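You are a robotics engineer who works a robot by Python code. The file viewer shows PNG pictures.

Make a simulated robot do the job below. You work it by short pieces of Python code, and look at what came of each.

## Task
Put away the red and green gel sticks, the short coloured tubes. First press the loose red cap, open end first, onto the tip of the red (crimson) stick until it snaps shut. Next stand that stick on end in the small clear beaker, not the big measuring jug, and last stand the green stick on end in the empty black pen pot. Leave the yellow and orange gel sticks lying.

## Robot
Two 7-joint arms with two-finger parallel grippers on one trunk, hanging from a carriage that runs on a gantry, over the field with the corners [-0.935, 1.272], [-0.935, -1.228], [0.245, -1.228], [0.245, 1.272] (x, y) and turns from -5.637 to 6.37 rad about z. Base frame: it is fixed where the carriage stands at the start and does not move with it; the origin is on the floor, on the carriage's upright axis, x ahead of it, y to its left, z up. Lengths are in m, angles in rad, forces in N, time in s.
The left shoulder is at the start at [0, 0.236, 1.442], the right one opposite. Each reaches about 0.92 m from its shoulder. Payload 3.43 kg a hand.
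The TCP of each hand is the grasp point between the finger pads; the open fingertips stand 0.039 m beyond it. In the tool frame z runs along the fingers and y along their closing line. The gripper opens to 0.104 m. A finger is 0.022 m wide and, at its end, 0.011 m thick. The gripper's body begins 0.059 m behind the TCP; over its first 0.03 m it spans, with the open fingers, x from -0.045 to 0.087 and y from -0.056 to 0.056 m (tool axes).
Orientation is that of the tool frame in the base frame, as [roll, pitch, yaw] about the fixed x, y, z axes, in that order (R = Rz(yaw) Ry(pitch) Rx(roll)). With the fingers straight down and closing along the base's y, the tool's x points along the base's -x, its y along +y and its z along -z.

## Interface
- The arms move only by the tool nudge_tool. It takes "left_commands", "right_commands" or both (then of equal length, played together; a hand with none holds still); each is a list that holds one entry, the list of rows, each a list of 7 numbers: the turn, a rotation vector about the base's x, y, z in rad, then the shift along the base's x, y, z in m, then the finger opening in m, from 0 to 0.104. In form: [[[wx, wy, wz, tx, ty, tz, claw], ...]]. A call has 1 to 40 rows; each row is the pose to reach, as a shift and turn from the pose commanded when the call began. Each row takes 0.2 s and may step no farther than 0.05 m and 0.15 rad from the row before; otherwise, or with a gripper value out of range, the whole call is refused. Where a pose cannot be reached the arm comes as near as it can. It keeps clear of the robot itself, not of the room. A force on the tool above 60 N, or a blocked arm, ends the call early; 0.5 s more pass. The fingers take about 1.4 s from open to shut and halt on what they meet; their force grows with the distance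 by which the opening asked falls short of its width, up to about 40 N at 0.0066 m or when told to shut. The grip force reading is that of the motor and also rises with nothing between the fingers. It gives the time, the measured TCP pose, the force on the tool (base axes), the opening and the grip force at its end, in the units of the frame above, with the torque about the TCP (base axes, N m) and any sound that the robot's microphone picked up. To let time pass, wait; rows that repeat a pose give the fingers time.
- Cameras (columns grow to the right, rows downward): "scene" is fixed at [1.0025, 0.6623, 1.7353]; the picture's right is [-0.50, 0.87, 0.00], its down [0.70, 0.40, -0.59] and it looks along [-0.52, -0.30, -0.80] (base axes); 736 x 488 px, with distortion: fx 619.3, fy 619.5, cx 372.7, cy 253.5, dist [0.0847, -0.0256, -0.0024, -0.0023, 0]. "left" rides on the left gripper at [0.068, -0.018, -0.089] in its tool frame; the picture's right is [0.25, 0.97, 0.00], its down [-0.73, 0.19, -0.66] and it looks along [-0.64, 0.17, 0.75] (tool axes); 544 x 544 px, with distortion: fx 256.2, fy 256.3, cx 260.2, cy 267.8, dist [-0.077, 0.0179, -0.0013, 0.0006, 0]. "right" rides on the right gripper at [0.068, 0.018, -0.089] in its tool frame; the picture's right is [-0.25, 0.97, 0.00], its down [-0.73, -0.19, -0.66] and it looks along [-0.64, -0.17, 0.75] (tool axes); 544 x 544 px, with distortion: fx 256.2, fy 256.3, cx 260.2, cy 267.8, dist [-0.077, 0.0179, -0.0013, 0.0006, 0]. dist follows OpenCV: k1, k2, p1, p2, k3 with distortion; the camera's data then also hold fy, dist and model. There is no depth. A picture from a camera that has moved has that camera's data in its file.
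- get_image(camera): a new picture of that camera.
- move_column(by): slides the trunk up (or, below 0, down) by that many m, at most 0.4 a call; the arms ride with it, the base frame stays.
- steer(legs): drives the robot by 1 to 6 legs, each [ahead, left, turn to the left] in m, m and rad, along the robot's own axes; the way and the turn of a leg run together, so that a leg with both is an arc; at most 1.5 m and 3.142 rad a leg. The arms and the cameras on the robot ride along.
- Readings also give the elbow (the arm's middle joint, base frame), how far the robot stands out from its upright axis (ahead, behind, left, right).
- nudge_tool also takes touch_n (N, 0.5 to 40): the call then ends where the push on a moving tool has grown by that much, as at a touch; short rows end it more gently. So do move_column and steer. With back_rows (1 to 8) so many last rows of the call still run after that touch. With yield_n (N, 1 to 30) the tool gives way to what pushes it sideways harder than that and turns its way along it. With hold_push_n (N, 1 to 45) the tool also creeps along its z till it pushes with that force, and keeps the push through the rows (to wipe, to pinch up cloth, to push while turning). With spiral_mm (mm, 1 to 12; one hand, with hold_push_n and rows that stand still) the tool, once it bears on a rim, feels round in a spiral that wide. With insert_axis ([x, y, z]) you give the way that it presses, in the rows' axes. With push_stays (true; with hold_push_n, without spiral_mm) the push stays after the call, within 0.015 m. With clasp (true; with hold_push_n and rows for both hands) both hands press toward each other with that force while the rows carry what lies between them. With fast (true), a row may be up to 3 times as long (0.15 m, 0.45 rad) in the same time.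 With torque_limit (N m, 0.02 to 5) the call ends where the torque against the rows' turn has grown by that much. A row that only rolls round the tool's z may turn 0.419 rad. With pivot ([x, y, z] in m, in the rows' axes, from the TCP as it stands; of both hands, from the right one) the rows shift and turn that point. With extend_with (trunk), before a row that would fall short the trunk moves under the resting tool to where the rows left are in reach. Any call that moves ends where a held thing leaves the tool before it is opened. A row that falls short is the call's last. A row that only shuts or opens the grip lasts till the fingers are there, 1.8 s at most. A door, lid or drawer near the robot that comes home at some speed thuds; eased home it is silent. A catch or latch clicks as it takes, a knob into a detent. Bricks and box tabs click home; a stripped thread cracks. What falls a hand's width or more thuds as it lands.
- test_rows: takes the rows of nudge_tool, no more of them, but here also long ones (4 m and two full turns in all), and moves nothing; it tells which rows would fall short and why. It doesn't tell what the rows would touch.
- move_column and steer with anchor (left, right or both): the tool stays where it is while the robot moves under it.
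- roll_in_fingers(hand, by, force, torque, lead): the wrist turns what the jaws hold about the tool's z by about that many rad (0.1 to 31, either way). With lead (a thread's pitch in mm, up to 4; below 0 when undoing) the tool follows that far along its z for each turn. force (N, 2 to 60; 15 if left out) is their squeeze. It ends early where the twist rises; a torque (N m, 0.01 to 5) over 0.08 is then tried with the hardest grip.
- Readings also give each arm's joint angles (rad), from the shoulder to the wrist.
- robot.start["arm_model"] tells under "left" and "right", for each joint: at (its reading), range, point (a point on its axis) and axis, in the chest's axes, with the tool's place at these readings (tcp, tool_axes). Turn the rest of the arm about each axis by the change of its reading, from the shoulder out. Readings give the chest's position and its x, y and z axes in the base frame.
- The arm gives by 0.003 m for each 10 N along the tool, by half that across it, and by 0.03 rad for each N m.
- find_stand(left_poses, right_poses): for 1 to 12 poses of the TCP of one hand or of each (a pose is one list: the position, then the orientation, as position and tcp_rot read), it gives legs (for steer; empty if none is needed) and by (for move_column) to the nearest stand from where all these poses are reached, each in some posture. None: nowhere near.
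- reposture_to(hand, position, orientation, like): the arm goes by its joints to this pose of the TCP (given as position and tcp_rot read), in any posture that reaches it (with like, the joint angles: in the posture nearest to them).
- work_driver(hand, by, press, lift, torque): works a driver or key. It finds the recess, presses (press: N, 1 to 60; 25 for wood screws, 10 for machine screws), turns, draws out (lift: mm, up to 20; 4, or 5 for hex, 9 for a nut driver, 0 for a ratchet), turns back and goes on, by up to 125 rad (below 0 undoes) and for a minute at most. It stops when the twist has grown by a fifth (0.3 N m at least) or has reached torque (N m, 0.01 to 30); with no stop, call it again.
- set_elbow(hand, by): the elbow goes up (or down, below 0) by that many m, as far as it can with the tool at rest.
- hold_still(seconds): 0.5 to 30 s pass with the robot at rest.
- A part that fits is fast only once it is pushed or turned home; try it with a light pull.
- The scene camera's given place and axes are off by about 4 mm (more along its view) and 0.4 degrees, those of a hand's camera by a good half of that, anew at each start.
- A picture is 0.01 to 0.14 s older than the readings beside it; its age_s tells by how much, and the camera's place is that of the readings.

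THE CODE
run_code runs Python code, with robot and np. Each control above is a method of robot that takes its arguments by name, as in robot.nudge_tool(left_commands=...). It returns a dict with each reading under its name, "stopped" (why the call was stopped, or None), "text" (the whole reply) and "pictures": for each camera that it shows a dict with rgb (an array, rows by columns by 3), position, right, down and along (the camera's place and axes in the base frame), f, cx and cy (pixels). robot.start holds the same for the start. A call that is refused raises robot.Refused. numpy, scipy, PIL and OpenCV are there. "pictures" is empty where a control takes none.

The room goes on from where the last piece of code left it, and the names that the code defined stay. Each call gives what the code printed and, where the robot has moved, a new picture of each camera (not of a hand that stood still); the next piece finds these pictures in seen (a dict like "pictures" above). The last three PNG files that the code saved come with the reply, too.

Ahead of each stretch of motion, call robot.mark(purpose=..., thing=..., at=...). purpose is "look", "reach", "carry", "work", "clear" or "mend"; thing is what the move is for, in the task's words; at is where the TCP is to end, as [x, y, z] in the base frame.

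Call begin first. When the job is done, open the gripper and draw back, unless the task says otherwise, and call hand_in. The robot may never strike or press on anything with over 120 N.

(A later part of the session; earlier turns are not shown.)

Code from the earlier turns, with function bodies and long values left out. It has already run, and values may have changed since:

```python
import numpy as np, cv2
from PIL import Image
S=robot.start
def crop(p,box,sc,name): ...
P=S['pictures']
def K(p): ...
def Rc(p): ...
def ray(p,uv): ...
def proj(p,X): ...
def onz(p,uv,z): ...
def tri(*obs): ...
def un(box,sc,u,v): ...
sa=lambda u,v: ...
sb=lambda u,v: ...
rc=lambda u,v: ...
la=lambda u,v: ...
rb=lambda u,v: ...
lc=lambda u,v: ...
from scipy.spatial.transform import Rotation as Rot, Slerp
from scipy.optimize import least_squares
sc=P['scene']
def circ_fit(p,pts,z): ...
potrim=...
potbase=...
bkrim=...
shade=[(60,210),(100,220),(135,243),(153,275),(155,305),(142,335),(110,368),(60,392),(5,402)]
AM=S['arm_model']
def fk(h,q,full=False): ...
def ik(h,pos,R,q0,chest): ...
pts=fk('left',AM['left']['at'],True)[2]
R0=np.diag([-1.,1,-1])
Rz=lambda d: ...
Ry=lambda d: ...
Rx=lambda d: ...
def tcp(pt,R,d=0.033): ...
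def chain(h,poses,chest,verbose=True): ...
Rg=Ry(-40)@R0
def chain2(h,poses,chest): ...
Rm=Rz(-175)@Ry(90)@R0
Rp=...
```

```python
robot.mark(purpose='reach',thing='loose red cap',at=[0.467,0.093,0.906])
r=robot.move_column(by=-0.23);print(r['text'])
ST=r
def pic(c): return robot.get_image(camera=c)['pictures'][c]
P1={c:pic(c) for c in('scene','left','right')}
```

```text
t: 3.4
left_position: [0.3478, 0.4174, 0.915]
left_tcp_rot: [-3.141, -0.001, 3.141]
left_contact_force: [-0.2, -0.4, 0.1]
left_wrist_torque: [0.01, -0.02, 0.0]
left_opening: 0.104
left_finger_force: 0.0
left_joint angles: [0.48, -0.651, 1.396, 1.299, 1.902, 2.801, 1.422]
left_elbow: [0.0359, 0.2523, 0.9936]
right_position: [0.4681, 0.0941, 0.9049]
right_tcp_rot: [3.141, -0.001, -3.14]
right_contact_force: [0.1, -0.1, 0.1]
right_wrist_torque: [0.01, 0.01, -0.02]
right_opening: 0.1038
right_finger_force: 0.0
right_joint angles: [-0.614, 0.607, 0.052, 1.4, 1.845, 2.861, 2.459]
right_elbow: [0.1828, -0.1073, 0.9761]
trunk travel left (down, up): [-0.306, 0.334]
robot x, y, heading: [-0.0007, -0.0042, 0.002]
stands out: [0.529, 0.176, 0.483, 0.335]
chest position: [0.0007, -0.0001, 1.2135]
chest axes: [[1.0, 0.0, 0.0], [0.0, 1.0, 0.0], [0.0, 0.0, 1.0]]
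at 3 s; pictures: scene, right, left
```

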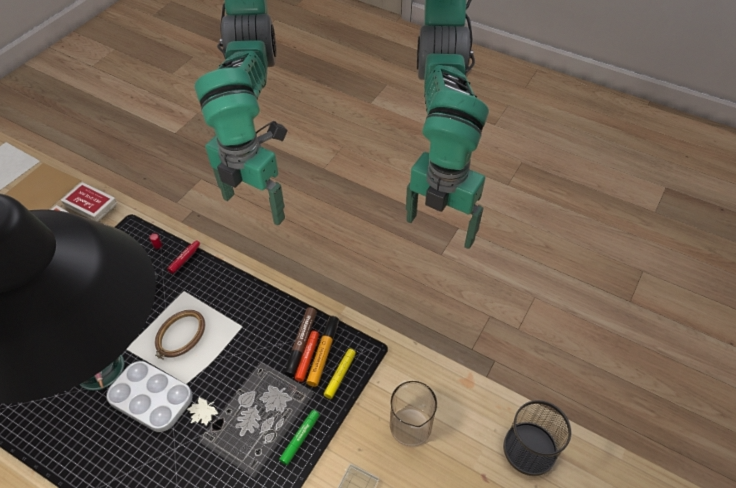

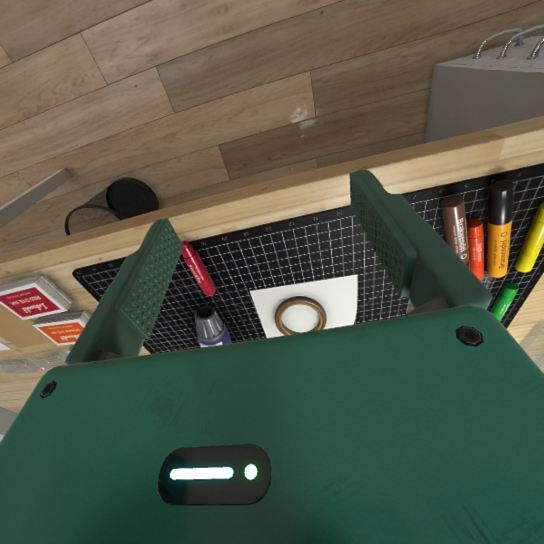

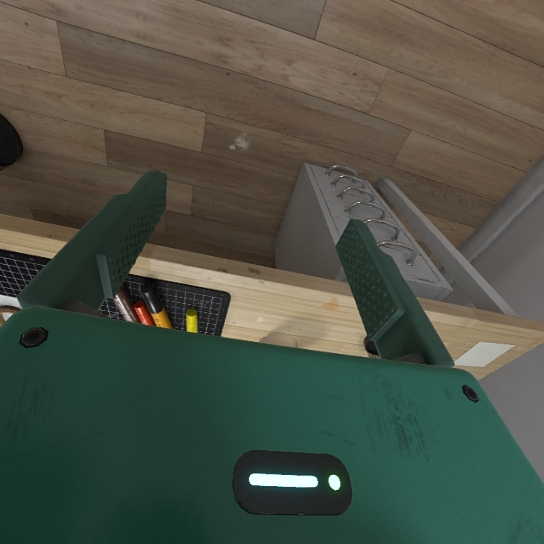

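```python
def pose(r,h): return np.array(r[h+'_position']),Rot.from_euler('xyz',r[h+'_tcp_rot']).as_matrix()
CMD={h:[*pose(ST,h),0.104] for h in('left','right')}
def sm(s): return s*s*(3-2*s)
def bez(pts,s):
    pts=[np.array(p,float) for p in pts]
    while len(pts)>1: pts=[a+(b-a)*s for a,b in zip(pts,pts[1:])]
    return pts[0]
def path(h,p1=None,R1=None,g=None,n=8,via=(),rs=(0,1),gs=(0,1),ease=True):
    p0,Ra,g0=CMD[h];p1=p0 if p1 is None else p1;R1=Ra if R1 is None else R1;g=g0 if g is None else g
    sl=Slerp([0,1],Rot.from_matrix([Ra,R1]));out=[]
    e=sm if ease else (lambda s:s)
    for i in range(1,n+1):
        t=i/n;sub=lambda a:float(np.clip((t-a[0])/(a[1]-a[0]),0,1))
        out.append((bez([p0,*via,p1],e(t)),sl(e(sub(rs))).as_matrix(),g0+(g-g0)*sub(gs)))
    return out
def rows(h,pp):
    p0,Ra,_=CMD[h]
    return [[[*map(float,Rot.from_matrix(R@Ra.T).as_rotvec()),*map(float,p-p0),float(g)] for p,R,g in pp]]
def test(**kw): print(robot.test_rows(**{h+'_commands':rows(h,pp) for h,pp in kw.items()})['text'])
def go(left=None,right=None,**kw):
    global ST
    a={h:pp for h,pp in(('left',left),('right',right)) if pp}
    r=robot.nudge_tool(**{h+'_commands':rows(h,pp) for h,pp in a.items()},**kw);ST=r
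    for h,pp in a.items():
        CMD[h]=list(pp[-1]) if not(r['stopped'] or 'hold_push_n' in kw) else [*pose(r,h),pp[-1][2]]
    print(r['stopped']);print('\n'.join(l for l in r['text'].split('\n') if not l.startswith(('trunk','stands','chest axes','robot x'))))
    return r
tgt=[0.574,-0.078,0.855]
robot.mark(purpose='reach',thing='loose red cap',at=tgt)
r=go(right=path('right',tgt,R0,0.04,n=9,via=[[0.56,-0.06,0.90]]))
```

```text
None
t: 5.5
left_position: [0.3479, 0.4175, 0.9148]
left_tcp_rot: [-3.141, -0.001, 3.141]
left_contact_force: [-0.9, 0.5, -0.1]
left_wrist_torque: [0.04, 0.04, -0.01]
left_opening: 0.104
left_finger_force: 0.0
left_joint angles: [0.48, -0.651, 1.395, 1.3, 1.902, 2.8, 1.422]
left_elbow: [0.0359, 0.2523, 0.9936]
right_position: [0.5738, -0.0787, 0.8557]
right_tcp_rot: [-3.138, 0.0, 3.141]
right_contact_force: [1.1, 0.5, 0.5]
right_wrist_torque: [0.02, -0.01, 0.01]
right_opening: 0.04
right_finger_force: 0.1
right_joint angles: [-0.269, 0.681, -0.054, 1.285, 2.178, 2.468, 2.45]
right_elbow: [0.219, -0.1726, 0.9807]
right joints allow a turn about the tool's z of: [0.524, -5.585]
chest position: [0.0007, -0.0001, 1.2134]
at 6 s; pictures: scene, right
```

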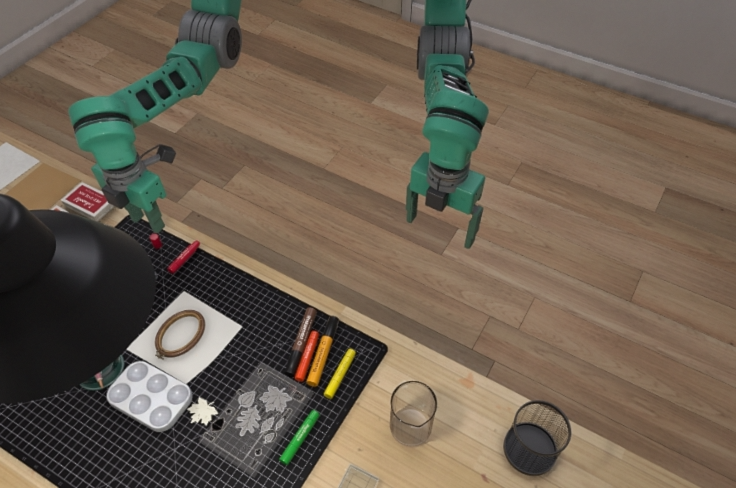

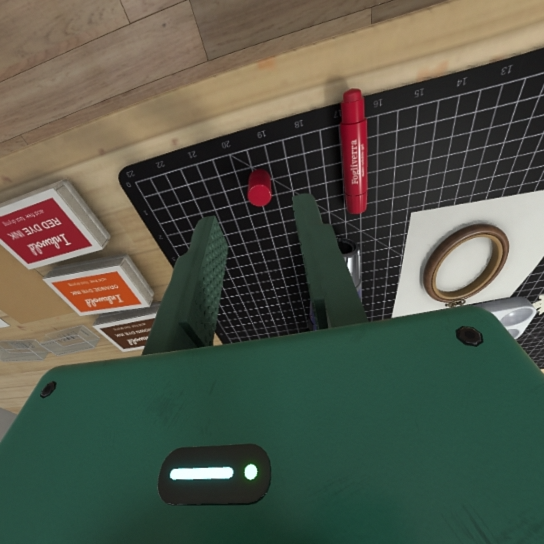

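```python
P2={'right':pic('right'),'scene':pic('scene')};ST2=ST
crop(P2['right'],(190,150,330,260),8,'a.png')
crop(P2['right'],(310,75,400,225),7,'b.png')
def ortho(p,x0,x1,y0,y1,z,res=0.0005):
    xs=np.arange(x0,x1,res);ys=np.arange(y0,y1,res);X,Y=np.meshgrid(xs,ys,indexing='ij')
    uv=proj(p,np.c_[X.ravel(),Y.ravel(),np.full(X.size,z)]).reshape(*X.shape,2).astype(np.float32)
    return cv2.remap(p['rgb'],uv[...,0],uv[...,1],cv2.INTER_CUBIC)
ims=[ortho(p,0.50,0.72,-0.2,0.15,0.758) for p in (P['right'],P1['right'],P2['right'],P['scene'])]
Image.fromarray(np.vstack([np.hstack(ims[:2]),np.hstack(ims[2:])])).save('c.png')
p,R=pose(ST,'right')
for sx in(-1,1):
  for sy in(-1,1):
    uv=proj(P2['right'],p+R@[0.011*sx,0.02*sy,0.039])[0];print(sx,sy,((uv-[190,150]+.5)*8-.5).round())
```

```text
-1 -1 [368. 678.]
-1 1 [895. 560.]
1 -1 [268. 419.]
1 1 [843. 277.]
at 6 s; pictures: a.png, b.png, c.png
```

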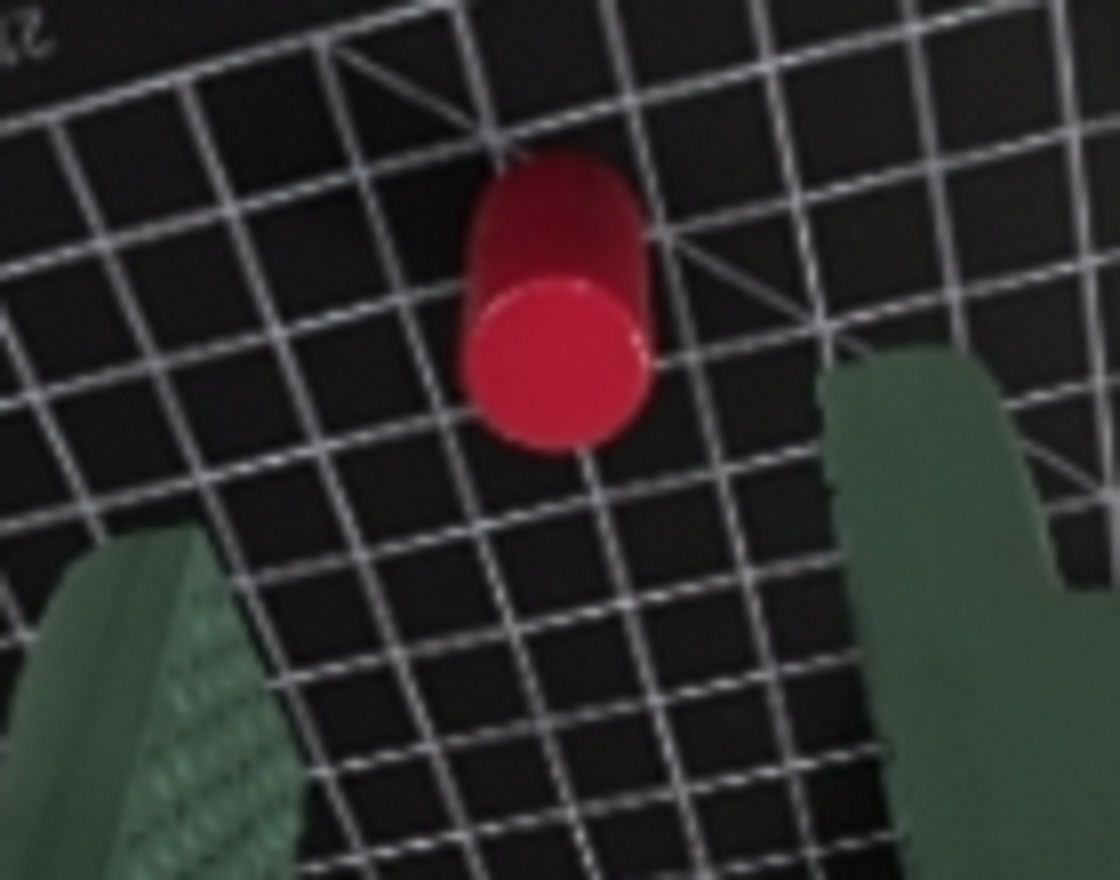

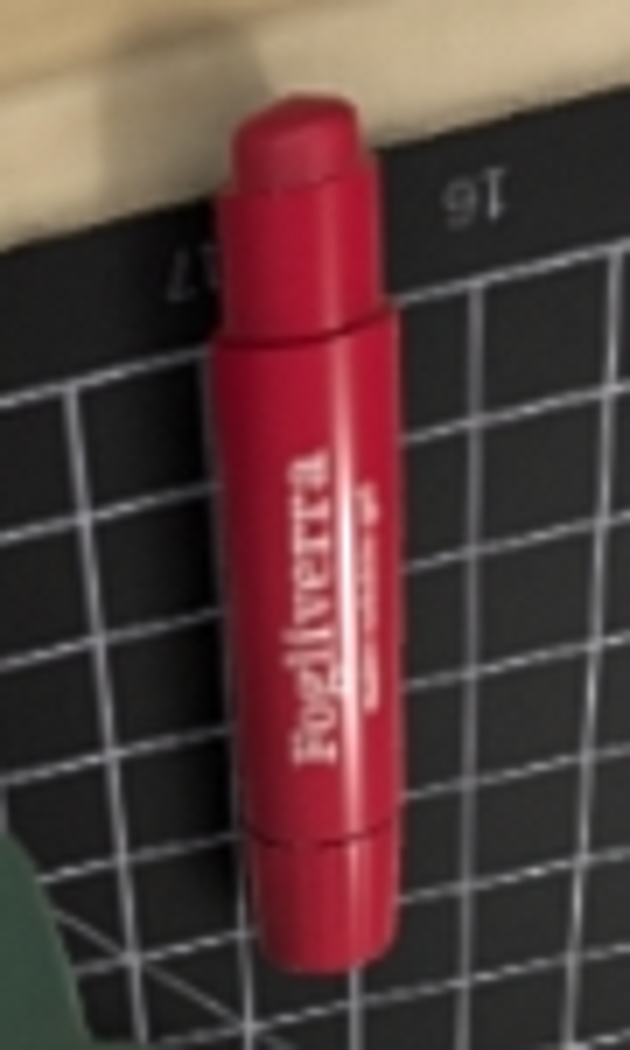

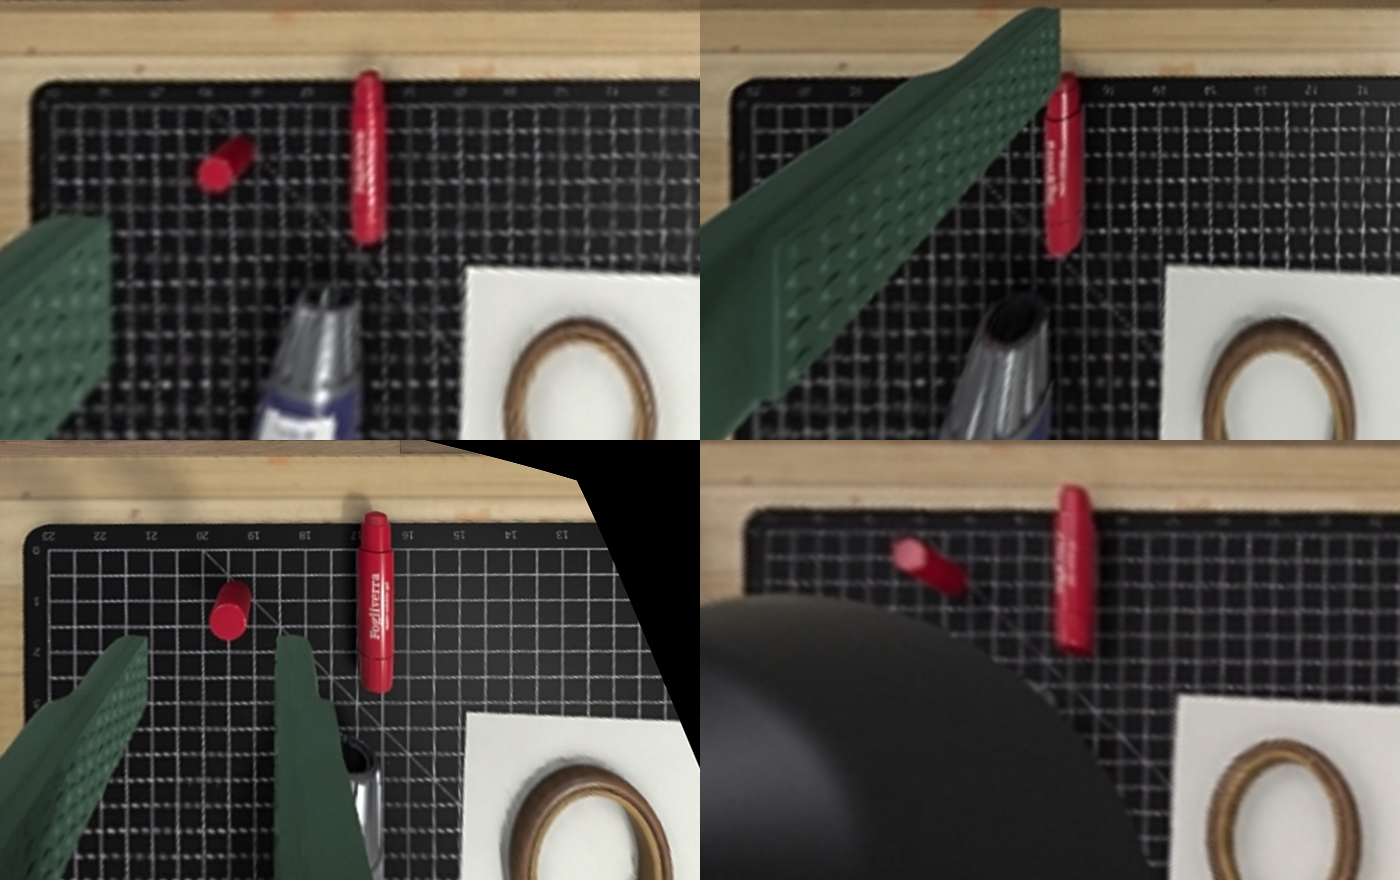

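```python
def cropi(p,box,sc,marks=()):
    im=Image.fromarray(p['rgb']).crop(box);im=np.array(im.resize((im.width*sc,im.height*sc),Image.BICUBIC))
    for X in marks:
        uv=(proj(p,X)[0]-box[:2]+.5)*sc-.5;cv2.circle(im,(int(round(uv[0])),int(round(uv[1]))),2,(0,255,255),-1)
    return im
def tips(r,h,z=0.039):
    p,R=pose(r,h);g=r[h+'_opening']/2
    return [p+R@[0.011*a,g*b,z] for a in(-1,1) for b in(-1,1)]
def sv(im,n): Image.fromarray(im).save(n)
sv(np.vstack([np.hstack([cropi(P1['right'],(130,205,200,265),9,tips(S if 0 else {**S,'right_position':[0.4681,0.0941,0.9049]},'right')),cropi(P['right'],(330,155,400,215),9,tips(S,'right'))]),
 np.hstack([cropi(P1['left'],(120,155,190,215),9,tips({**S,'left_position':[0.3478,0.4174,0.915]},'left')),cropi(P1['left'],(320,205,390,265),9,tips({**S,'left_position':[0.3478,0.4174,0.915]},'left'))])]),'a.png')
sv(cropi(P2['scene'],(390,150,500,260),9,tips(ST2,'left')),'b.png')
sv(cropi(P2['scene'],(95,135,205,260),8,tips(ST2,'right')),'c.png')
```

```text
at 6 s; pictures: a.png, b.png, c.png
```

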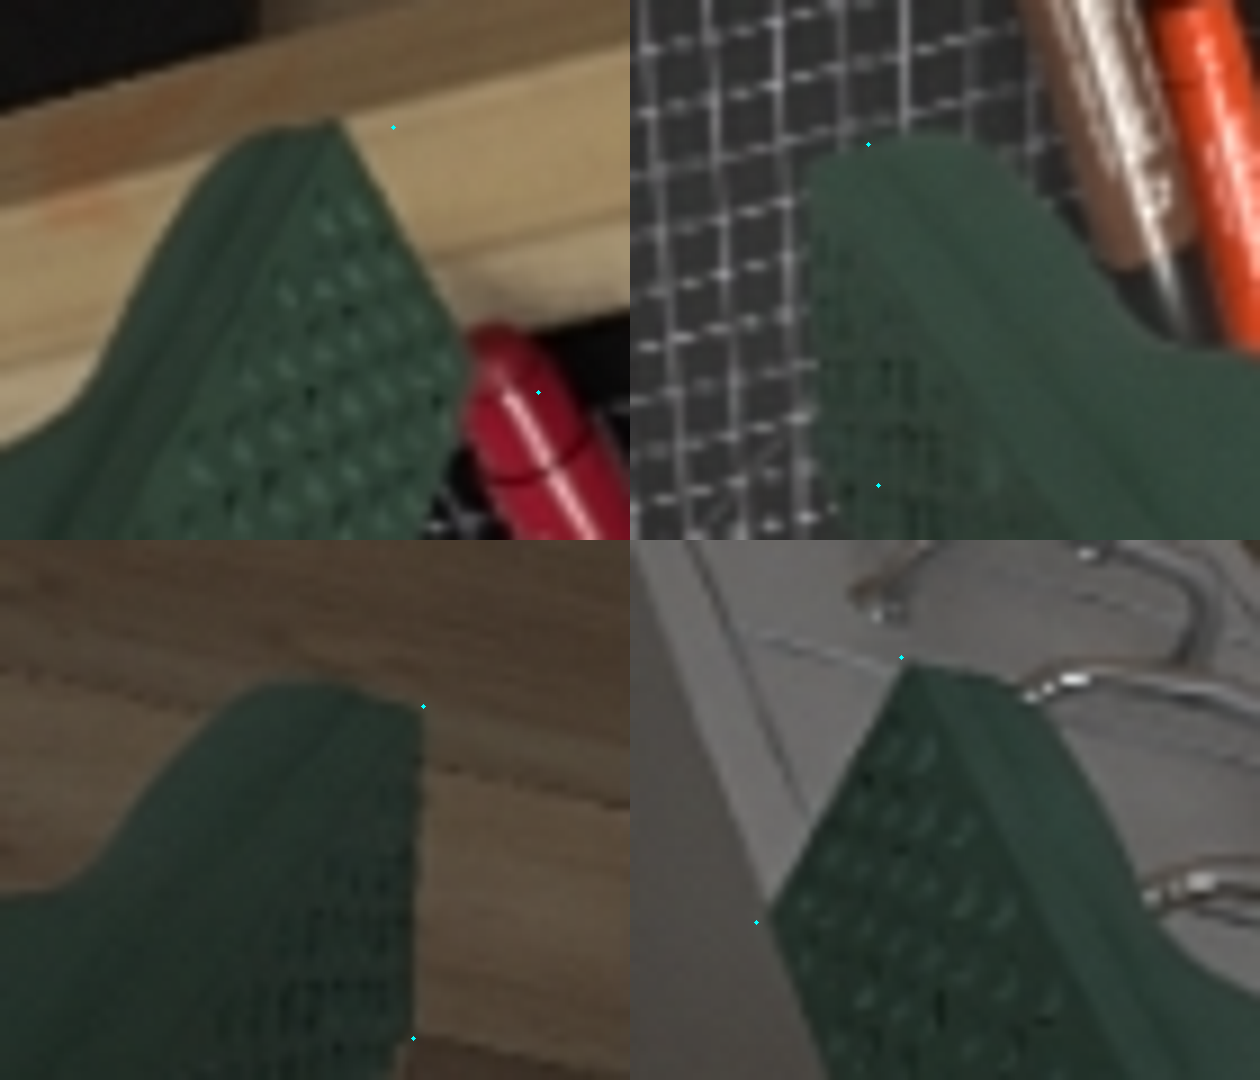

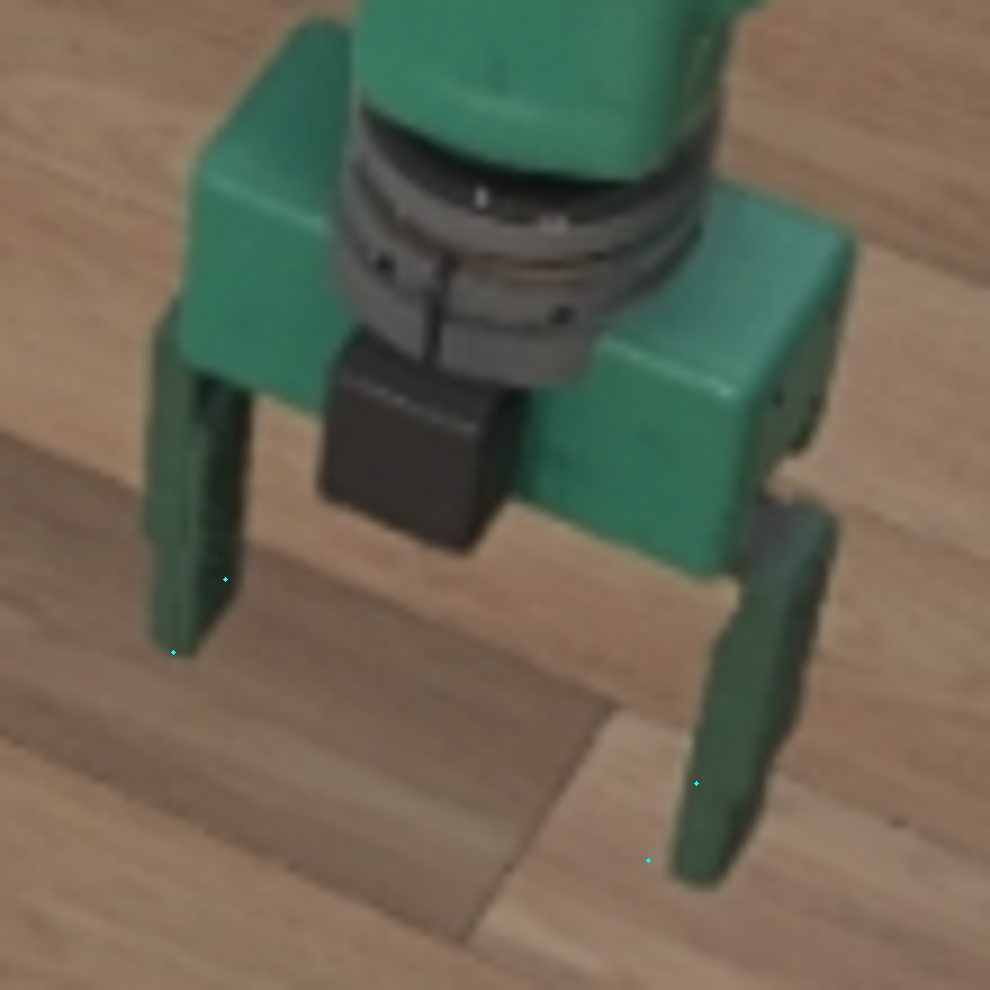

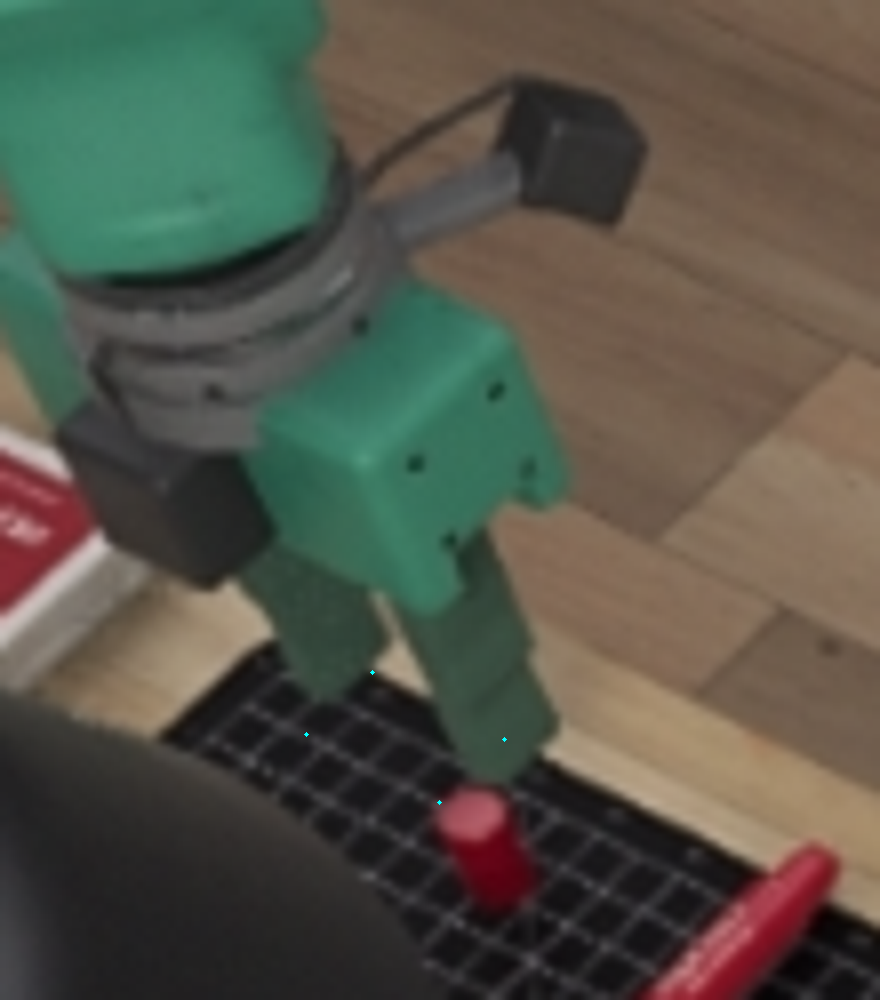

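```python
for r_,p_ in((S,P['right']),(ST2,P2['right'])):
    p,R=pose(r_,'right');print((R.T@(p_['position']-p)).round(4),(R.T@Rc(p_)).round(4))
p,R=pose(S,'left');print((R.T@(P['left']['position']-p)).round(4),(R.T@Rc(P['left'])).round(4))
# grid crossings from ortho pictures
from scipy import ndimage as ndi
def cross(p,guess,z=0.758,w=0.005):
    res=0.00025;h=0.011
    im=ortho(p,guess[0]-h,guess[0]+h-1e-9,guess[1]-h,guess[1]+h-1e-9,z,res).astype(float)
    if (im.max(2)-im.min(2)).mean()>9 or np.percentile(im.max(2)-im.min(2),98)>22 or im.mean()>95 or im.mean()<12: return None
    g=im.mean(2);out=[]
    for ax in(1,0):
        pr=ndi.gaussian_filter1d(g.mean(ax),2.5);c=len(pr)//2;k=int(w/res);s=pr[c-k:c+k+1];i=s.argmax()
        if i in(0,2*k) or s.max()-s.min()<14: return None
        d=(s[i-1]-s[i+1])/(2*(s[i-1]-2*s[i]+s[i+1]));out.append((i+d-k)*res)
    return np.array([guess[0]+out[0],guess[1]+out[1],z])
def grid(p,o,I,J,z=0.758):
    obs=[]
    for i in I:
        for j in J:
            g=np.array([o[0]+i*0.0127,o[1]+j*0.0127,z]);uv=proj(p,g)[0]
            if (g-p['position'])@p['along']<0.5*np.linalg.norm(g-p['position']) or not(10<uv[0]<p['rgb'].shape[1]-10 and 10<uv[1]<p['rgb'].shape[0]-10):continue
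            X=cross(p,g,z)
            if X is not None: obs.append((i,j,*proj(p,X)[0],*(X-g)[:2]))
    return np.array(obs)
G={}
for k,p_,o in(('r0',P['right'],(0.5525,-0.1735)),('r1',P1['right'],(0.552,-0.174)),('r2',P2['right'],(0.555,-0.1745)),('s',P['scene'],(0.547,-0.168)),('l0',P['left'],(0.551,-0.171)),('l1',P1['left'],(0.551,-0.171))):
    G[k]=grid(p_,o,range(1,16),range(1,46));print(k,len(G[k]),G[k][:,4:].mean(0).round(4) if len(G[k]) else '',G[k][:,4:].std(0).round(4) if len(G[k]) else '')
```

```text
[ 0.0685  0.017  -0.0891] [[-2.557e-01 -7.283e-01 -6.358e-01]
 [ 9.668e-01 -1.925e-01 -1.682e-01]
 [ 1.000e-04 -6.577e-01  7.533e-01]]
[ 0.0683  0.0163 -0.0907] [[-0.2539 -0.7302 -0.6343]
 [ 0.9672 -0.191  -0.1673]
 [ 0.001  -0.656   0.7548]]
[ 0.0681 -0.0184 -0.0887] [[ 2.525e-01 -7.291e-01 -6.362e-01]
 [ 9.676e-01  1.901e-01  1.662e-01]
 [-2.000e-04 -6.575e-01  7.534e-01]]
r0 289 [-0.0002  0.0004] [0.0005 0.0006]
r1 223 [-0.0006  0.0008] [0.0005 0.0006]
r2 169 [0.0002 0.0003] [0.0005 0.0008]
s 241 [0.0007 0.0001] [0.0009 0.0007]
l0 139 [0.0042 0.0004] [0.0003 0.0003]
l1 6 [ 0.0015 -0.0006] [0.0035 0.0007]
at 6 s; pictures: none, as the robot has not moved
```

```python
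def orth(M):u,s,v=np.linalg.svd(M);return u@v
MT={'right':(np.array([0.068,0.018,-0.089]),orth(np.array([[-.254,-.7293,-.6355],[.9672,-.1914,-.167],[0,-.657,.7539]]))),
    'left':(np.array([0.068,-0.018,-0.089]),orth(np.array([[.254,-.7293,-.6355],[.9672,.1914,.167],[0,-.657,.7539]])))}
def corr(p,e):
    R=Rc(p);q=dict(p);q['position']=np.array(p['position'])+R@e[:3];R=R@Rot.from_rotvec(e[3:]).as_matrix()
    q['right'],q['down'],q['along']=R.T;return q
def toolcam(h,p=None):
    q=dict(p or P[h]);q['position']=MT[h][0];q['right'],q['down'],q['along']=MT[h][1].T;return q
views={'r0':('right',P['right']),'r1':('right',P1['right']),'r2':('right',P2['right']),'s':('scene',P['scene']),'l0':('left',P['left'])}
ft=[('right',1,-1,un((130,205),9,340,116)),('right',-1,-1,un((130,205),9,478,362)),('right',1,1,un((330,155),9,806-630,165)),('right',-1,1,un((330,155),9,820-630,480)),
    ('left',1,-1,un((120,155),9,425,708-540)),('left',-1,-1,un((120,155),9,412,1025-540)),('left',1,1,un((320,205),9,906-630,662-540)),('left',-1,1,un((320,205),9,768-630,915-540))]
ft2=[(1,-1,un((190,150),8,199,520)),(-1,-1,un((190,150),8,308,768)),(1,1,un((190,150),8,815,372))]
ci={'right':0,'left':6,'scene':12}
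def resid(x):
    out=[x[0:3]/.0025,x[3:6]/.004,x[6:9]/.0025,x[9:12]/.004,x[12:15]/[.004,.004,.008],x[15:18]/.007]
    m=x[18:22]
    for n,(k,(c,p)) in enumerate(views.items()):
        e=x[24+6*n:30+6*n];out+=[e[:3]/.0005,e[3:]/.0012]
        g=G[k];X=np.c_[g[:,:2]*0.0127,np.zeros(len(g))]@Rot.from_euler('z',m[3]).as_matrix().T+m[:3]
        out.append(((proj(corr(p,x[ci[c]:ci[c]+6]+e),X)-g[:,2:4])/0.6).ravel())
    for h,a,b,uv in ft: out.append((proj(corr(toolcam(h),x[ci[h]:ci[h]+6]),[.011*a,.052*b,.039])[0]-uv)/0.8)
    for a,b,uv in ft2: out.append((proj(corr(toolcam('right'),x[:6]),[.011*a,x[23]*b,x[22]])[0]-uv)/0.8)
    return np.concatenate(out)
x0=np.zeros(24+30);x0[18:24]=[.553,-.172,.758,0,.03,.02]
B=least_squares(resid,x0,x_scale=1e-3,loss='soft_l1')
print(B.x[:18].reshape(3,6).round(4),B.x[18:24].round(4));print(B.x[24:].reshape(-1,6).round(4));print(B.fun[-22:].round(1),B.fun.std())
E={c:B.x[i:i+6] for c,i in ci.items()};ZM=B.x[20]
V={k:corr(p,E[c]+B.x[24+6*n:30+6*n]) for n,(k,(c,p)) in enumerate(views.items())}
print('cap top',tri((V['r2'],un((190,150),8,557,364)),(V['s'],sa(306,241)[1]),(V['r0'],rc(231,314)[1])))
b=lambda u,v:un((310,75),7,u,v)
for n,(u1,v1,u2,v2) in dict(tip=(236,135,358,115),neck=(218,200,378,160),shoulder=(214,340,398,305),mid=(226,600,404,580),knob=(248,838,400,820),butt=(260,950,394,935)).items():
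    a1,a2=onz(V['r2'],b(u1,v1),ZM+.008),onz(V['r2'],b(u2,v2),ZM+.008);print(n,((a1+a2)/2).round(4),(a2-a1).round(4))
```

```text
[[ 0.0016 -0.0001 -0.0034 -0.0044 -0.0018  0.0018]
 [ 0.0013  0.0003 -0.0026  0.0018 -0.0032 -0.0011]
 [-0.0008 -0.0024 -0.0061  0.0002 -0.0043 -0.0052]] [ 0.552  -0.1723  0.7617 -0.      0.0277  0.0205]
[[-0.0001 -0.0001 -0.0004  0.0001 -0.0001 -0.0004]
 [ 0.0002  0.001   0.0002 -0.0003  0.0001  0.0007]
 [ 0.0003 -0.0015  0.0002  0.      0.0001  0.0001]
 [-0.     -0.     -0.      0.     -0.0001 -0.0001]
 [-0.0004 -0.     -0.0002  0.0003 -0.0006 -0.0002]]
[-0.7 -0.4  0.8  2.  -0.2 -1.2  0.   1.1  0.3 -0.8  0.6  1.4  0.4 -0.8
 -0.7  1.  -0.2 -0.4  0.2  1.5 -0.3 -0.7] 0.44285730666896644
cap top (array([ 0.5752, -0.0799,  0.7891]), [0.0001, 0.0001, 0.0002])
tip [ 0.5341 -0.0123  0.7697] [0.0009 0.0102 0.    ]
neck [ 0.5382 -0.0125  0.7697] [0.0002 0.0136 0.    ]
shoulder [ 0.5498 -0.0123  0.7697] [0.001  0.0163 0.    ]
mid [ 0.5743 -0.0125  0.7697] [0.0022 0.0172 0.    ]
knob [ 0.6001 -0.0124  0.7697] [0.0018 0.016  0.    ]
butt [ 0.614  -0.0124  0.7697] [0.0018 0.0147 0.    ]
at 6 s; pictures: none, as the robot has not moved
```

```python
tgt=[0.5752,-0.0797,0.7915]
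robot.mark(purpose='reach',thing='loose red cap',at=tgt)
pp=path('right',tgt,R0,0.027,n=7)
pp.append((pp[-1][0],pp[-1][1],0.008))
r=go(right=pp)
P3={'right':pic('right')};ST3=r
sv(cropi(P3['right'],(200,165,320,265),9),'a.png')
```

```text
None
t: 8.4
left_position: [0.3478, 0.4175, 0.9147]
left_tcp_rot: [-3.141, -0.001, 3.141]
left_contact_force: [-0.1, -0.1, 0.2]
left_wrist_torque: [-0.03, 0.0, 0.01]
left_opening: 0.104
left_finger_force: 0.1
left_joint angles: [0.48, -0.651, 1.395, 1.3, 1.902, 2.8, 1.422]
left_elbow: [0.0359, 0.2523, 0.9936]
right_position: [0.5738, -0.0816, 0.7916]
right_tcp_rot: [-3.14, 0.001, 3.141]
right_contact_force: [0.0, 0.8, -0.3]
right_wrist_torque: [0.0, 0.04, -0.04]
right_opening: 0.0163
right_finger_force: 26.3
right_joint angles: [-0.265, 0.674, -0.117, 1.211, 2.36, 2.206, 2.627]
right_elbow: [0.2103, -0.1775, 0.9717]
right joints allow a turn about the tool's z of: [0.349, -5.585]
chest position: [0.0007, -0.0001, 1.2134]
at 8 s; pictures: scene, right, a.png
```

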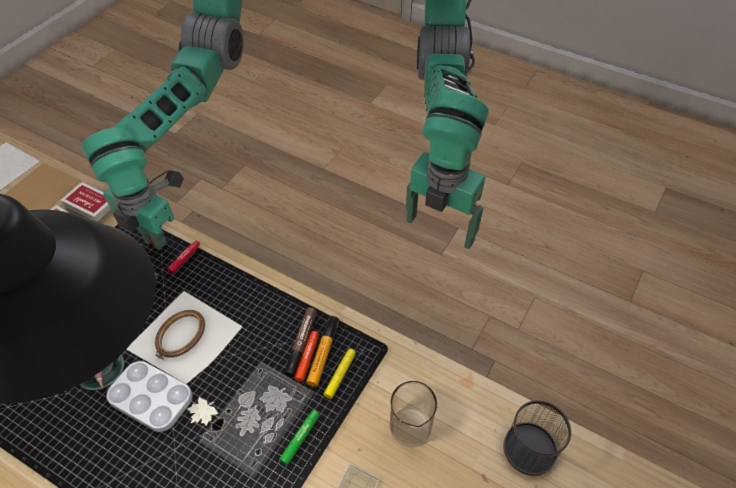

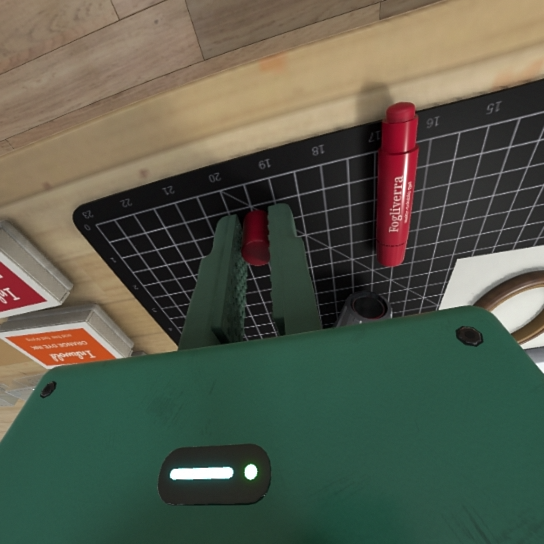

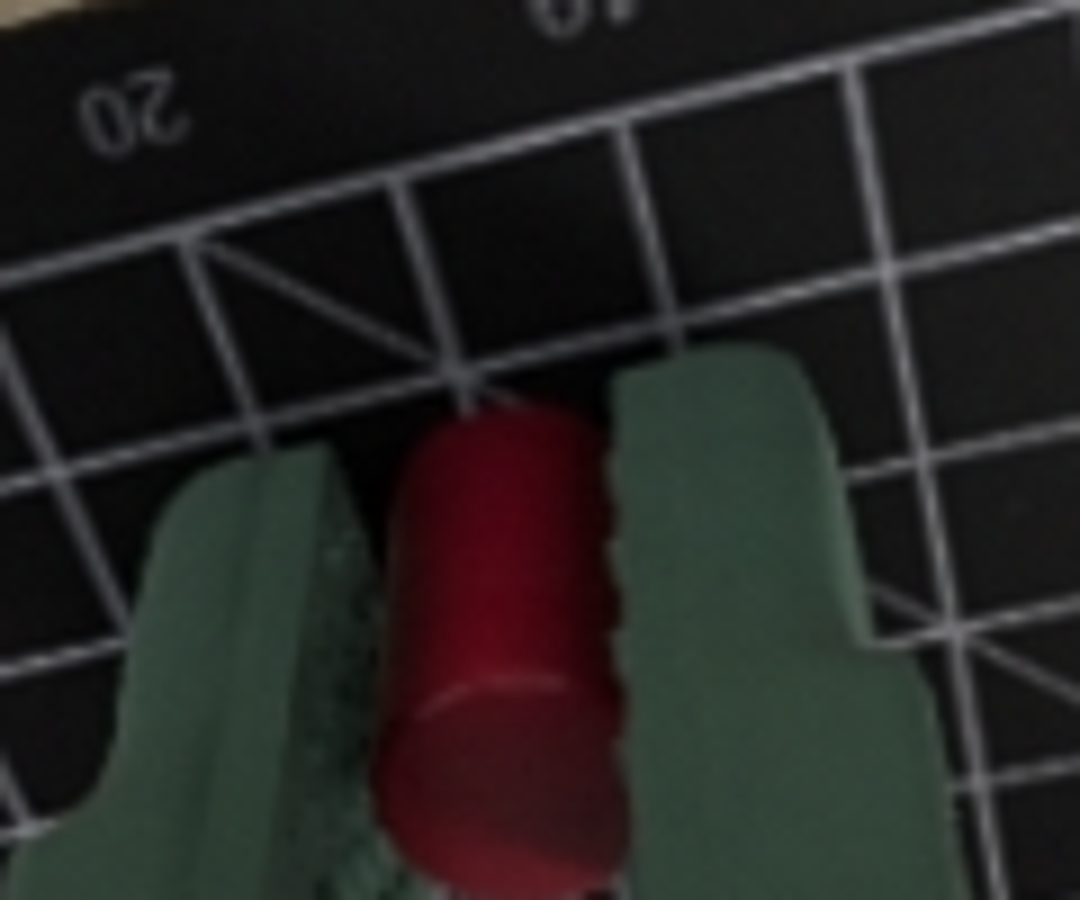

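```python
TC={h:corr(toolcam(h),E[h]) for h in('left','right')}
def onax(p,uv,ax,val):
    o,d=ray(p,uv);return o+d*(val-o[ax])/d[ax]
a=lambda u,v:un((200,165),9,u,v)
print('tips',onax(TC['right'],a(330,441),0,.011),onax(TC['right'],a(610,374),0,.011))
print('cap top',onax(TC['right'],a(503,792),2,.0025))
def campose(p,z=None):
    p=dict(p)
    g=grid(p,B.x[18:20],range(1,16),range(1,46),ZM)
    X=np.c_[g[:,:2]*0.0127,np.zeros(len(g))]@Rot.from_euler('z',B.x[21]).as_matrix().T+B.x[18:21]
    s=least_squares(lambda e:(proj(corr(p,e),X)-g[:,2:4]).ravel(),np.zeros(6),x_scale=1e-3,loss='soft_l1',f_scale=.3)
    print('n',len(g),'corr',s.x.round(4),'rms',s.fun.std().round(2));return corr(p,s.x)
def handfrom(h,c):
    R=Rc(c)@Rc(TC[h]).T;return c['position']-R@TC[h]['position'],R
V['r3']=campose(corr(P3['right'],E['right']));print(handfrom('right',V['r3'])[0])
sv(cropi(V['r3'],(360,90,440,280),5,[[x,-0.0124+s*0.0082,ZM+.0082] for x in(.531,.538,.55,.575,.6,.615) for s in(-1,0,1)]),'a.png')
tl=[0.578,-0.0124,0.835];tr=[0.53,-0.19,0.93]
pl=path('left',tl,R0,0.034,n=18,via=[[0.56,0.02,0.92]],gs=(0,.8))
pr=path('right',tr,R0,None,n=11,via=[[0.575,-0.08,0.88]]);pr+=[pr[-1]]*7
test(left=pl,right=pr)
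```

```text
tips [ 0.011      -0.00794563  0.02256899] [0.011      0.00811663 0.0225448 ]
cap top [-0.00033955 -0.00078908  0.0025    ]
n 82 corr [-0.0003  0.0013  0.0004  0.0004 -0.0029  0.0008] rms 0.09
[ 0.57358441 -0.0819624   0.79279941]
every row is in reach
at 8 s; pictures: scene, a.png
```

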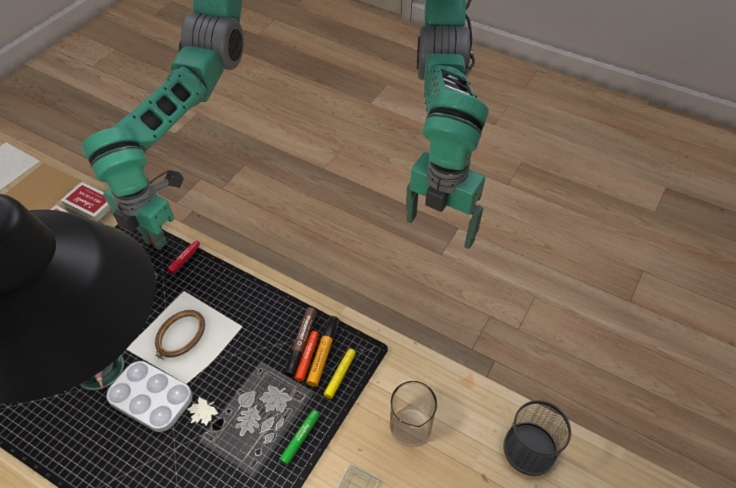

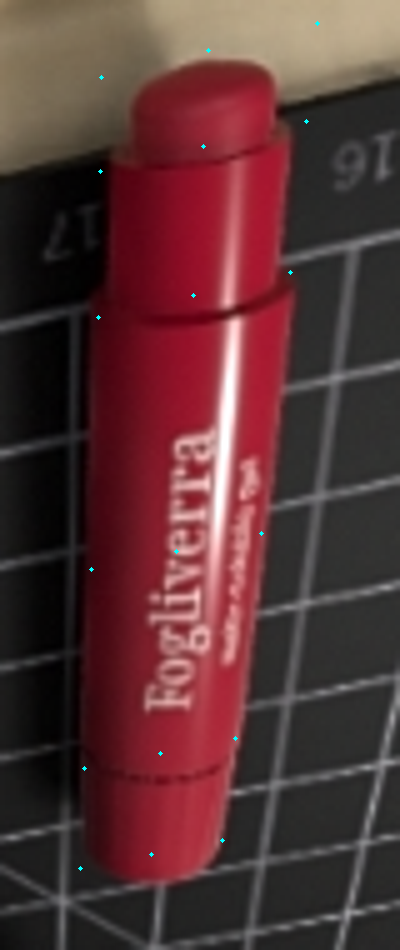

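```python
robot.mark(purpose='reach',thing='red gel stick',at=tl)
r=go(left=pl,right=pr)
P4={c:pic(c) for c in('left','right')};ST4=r
V['l4']=campose(corr(P4['left'],E['left']));print(handfrom('left',V['l4'])[0])
c=corr(P4['left'],E['left'])
sv(cropi(c,(190,80,330,290),5,[[x,-0.0124+s*0.0082,ZM+.0082] for x in(.532,.538,.55,.575,.6,.615) for s in(-1,0,1)]+tips(r,'left',0.0264)),'a.png')
```

```text
Traceback (most recent call last):
  File "code15", line 3, in <module>
    r=go(left=pl,right=pr)
  File "code8", line 24, in go
    r=robot.nudge_tool(**{h+'_commands':rows(h,pp) for h,pp in a.items()},**kw);ST=r
Refused: row 6 steps farther than a row can; nothing moved
at 8 s; pictures: scene
```

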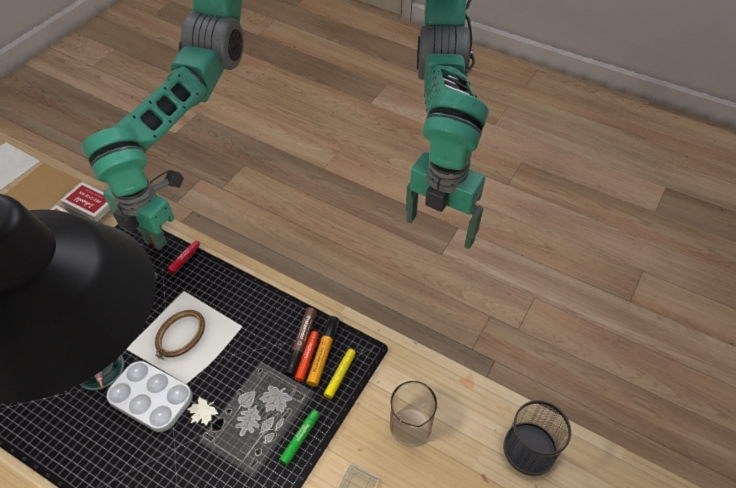

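```python
def path(h,p1=None,R1=None,g=None,n=8,via=(),rs=(0,1),gs=(0,1),ease=True):
    p0,Ra,g0=CMD[h];p1=p0 if p1 is None else p1;R1=Ra if R1 is None else R1;g=g0 if g is None else g
    sl=Slerp([0,1],Rot.from_matrix([Ra,R1]));out=[]
    e=sm if ease else (lambda s:s)
    ss=np.linspace(0,1,201);C=np.array([bez([p0,*via,p1],s) for s in ss]);L=np.r_[0,np.cumsum(np.linalg.norm(np.diff(C,axis=0),axis=1)+1e-12)];L/=L[-1]
    for i in range(1,n+1):
        t=i/n;sub=lambda a:float(np.clip((t-a[0])/(a[1]-a[0]),0,1))
        out.append((bez([p0,*via,p1],np.interp(e(t),L,ss)),sl(min(1,e(sub(rs)))).as_matrix(),g0+(g-g0)*sub(gs)))
    return out
def steps(h,pp):
    q=[CMD[h]]+list(pp)
    print(h,'max step',max(np.linalg.norm(a[0]-b[0]) for a,b in zip(q,q[1:])).round(4),max(Rot.from_matrix(a[1]@b[1].T).magnitude() for a,b in zip(q,q[1:])))
pl=path('left',tl,R0,0.034,n=18,via=[[0.56,0.02,0.92]],gs=(0,.8))
pr=path('right',tr,R0,None,n=11,via=[[0.575,-0.08,0.88]]);pr+=[pr[-1]]*7
steps('left',pl);steps('right',pr)
robot.mark(purpose='reach',thing='red gel stick',at=tl)
r=go(left=pl,right=pr)
P4={c:pic(c) for c in('left','right')};ST4=r
V['l4']=campose(corr(P4['left'],E['left']));print(handfrom('left',V['l4'])[0])
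c=corr(P4['left'],E['left'])
sv(cropi(c,(190,80,330,290),5,[[x,-0.0124+s*0.0082,ZM+.0082] for x in(.532,.538,.55,.575,.6,.615) for s in(-1,0,1)]+tips(r,'left',0.0264)),'a.png')
```

```text
left max step 0.042 0.00010827385585970042
right max step 0.0264 0.0
None
t: 13.1
left_position: [0.5775, -0.0138, 0.8376]
left_tcp_rot: [3.14, 0.002, -3.138]
left_contact_force: [0.6, 0.0, 1.0]
left_wrist_torque: [0.01, 0.02, 0.02]
left_opening: 0.0332
left_finger_force: 0.0
left_joint angles: [-0.408, 0.599, 0.475, 0.628, 2.419, 2.103, 2.836]
left_elbow: [0.2303, 0.1351, 1.0399]
right_position: [0.5284, -0.1914, 0.9302]
right_tcp_rot: [-3.14, 0.001, 3.141]
right_contact_force: [0.3, 0.3, -0.6]
right_wrist_torque: [0.01, 0.02, 0.01]
right_opening: 0.0163
right_finger_force: 26.6
right_joint angles: [-0.086, 0.159, 0.826, 1.082, 1.827, 2.88, 1.915]
right_elbow: [0.1823, -0.2183, 0.9985]
left joints allow a turn about the tool's z of: [5.934, -0.175]
right joints allow a turn about the tool's z of: [1.047, -5.411]
chest position: [-0.0008, -0.0001, 1.2165]
n 341 corr [-0.0039 -0.0003 -0.0004 -0.0002 -0.0001  0.001 ] rms 0.63
[ 0.57755077 -0.01565035  0.83718634]
at 13 s; pictures: scene, right, left, a.png
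```

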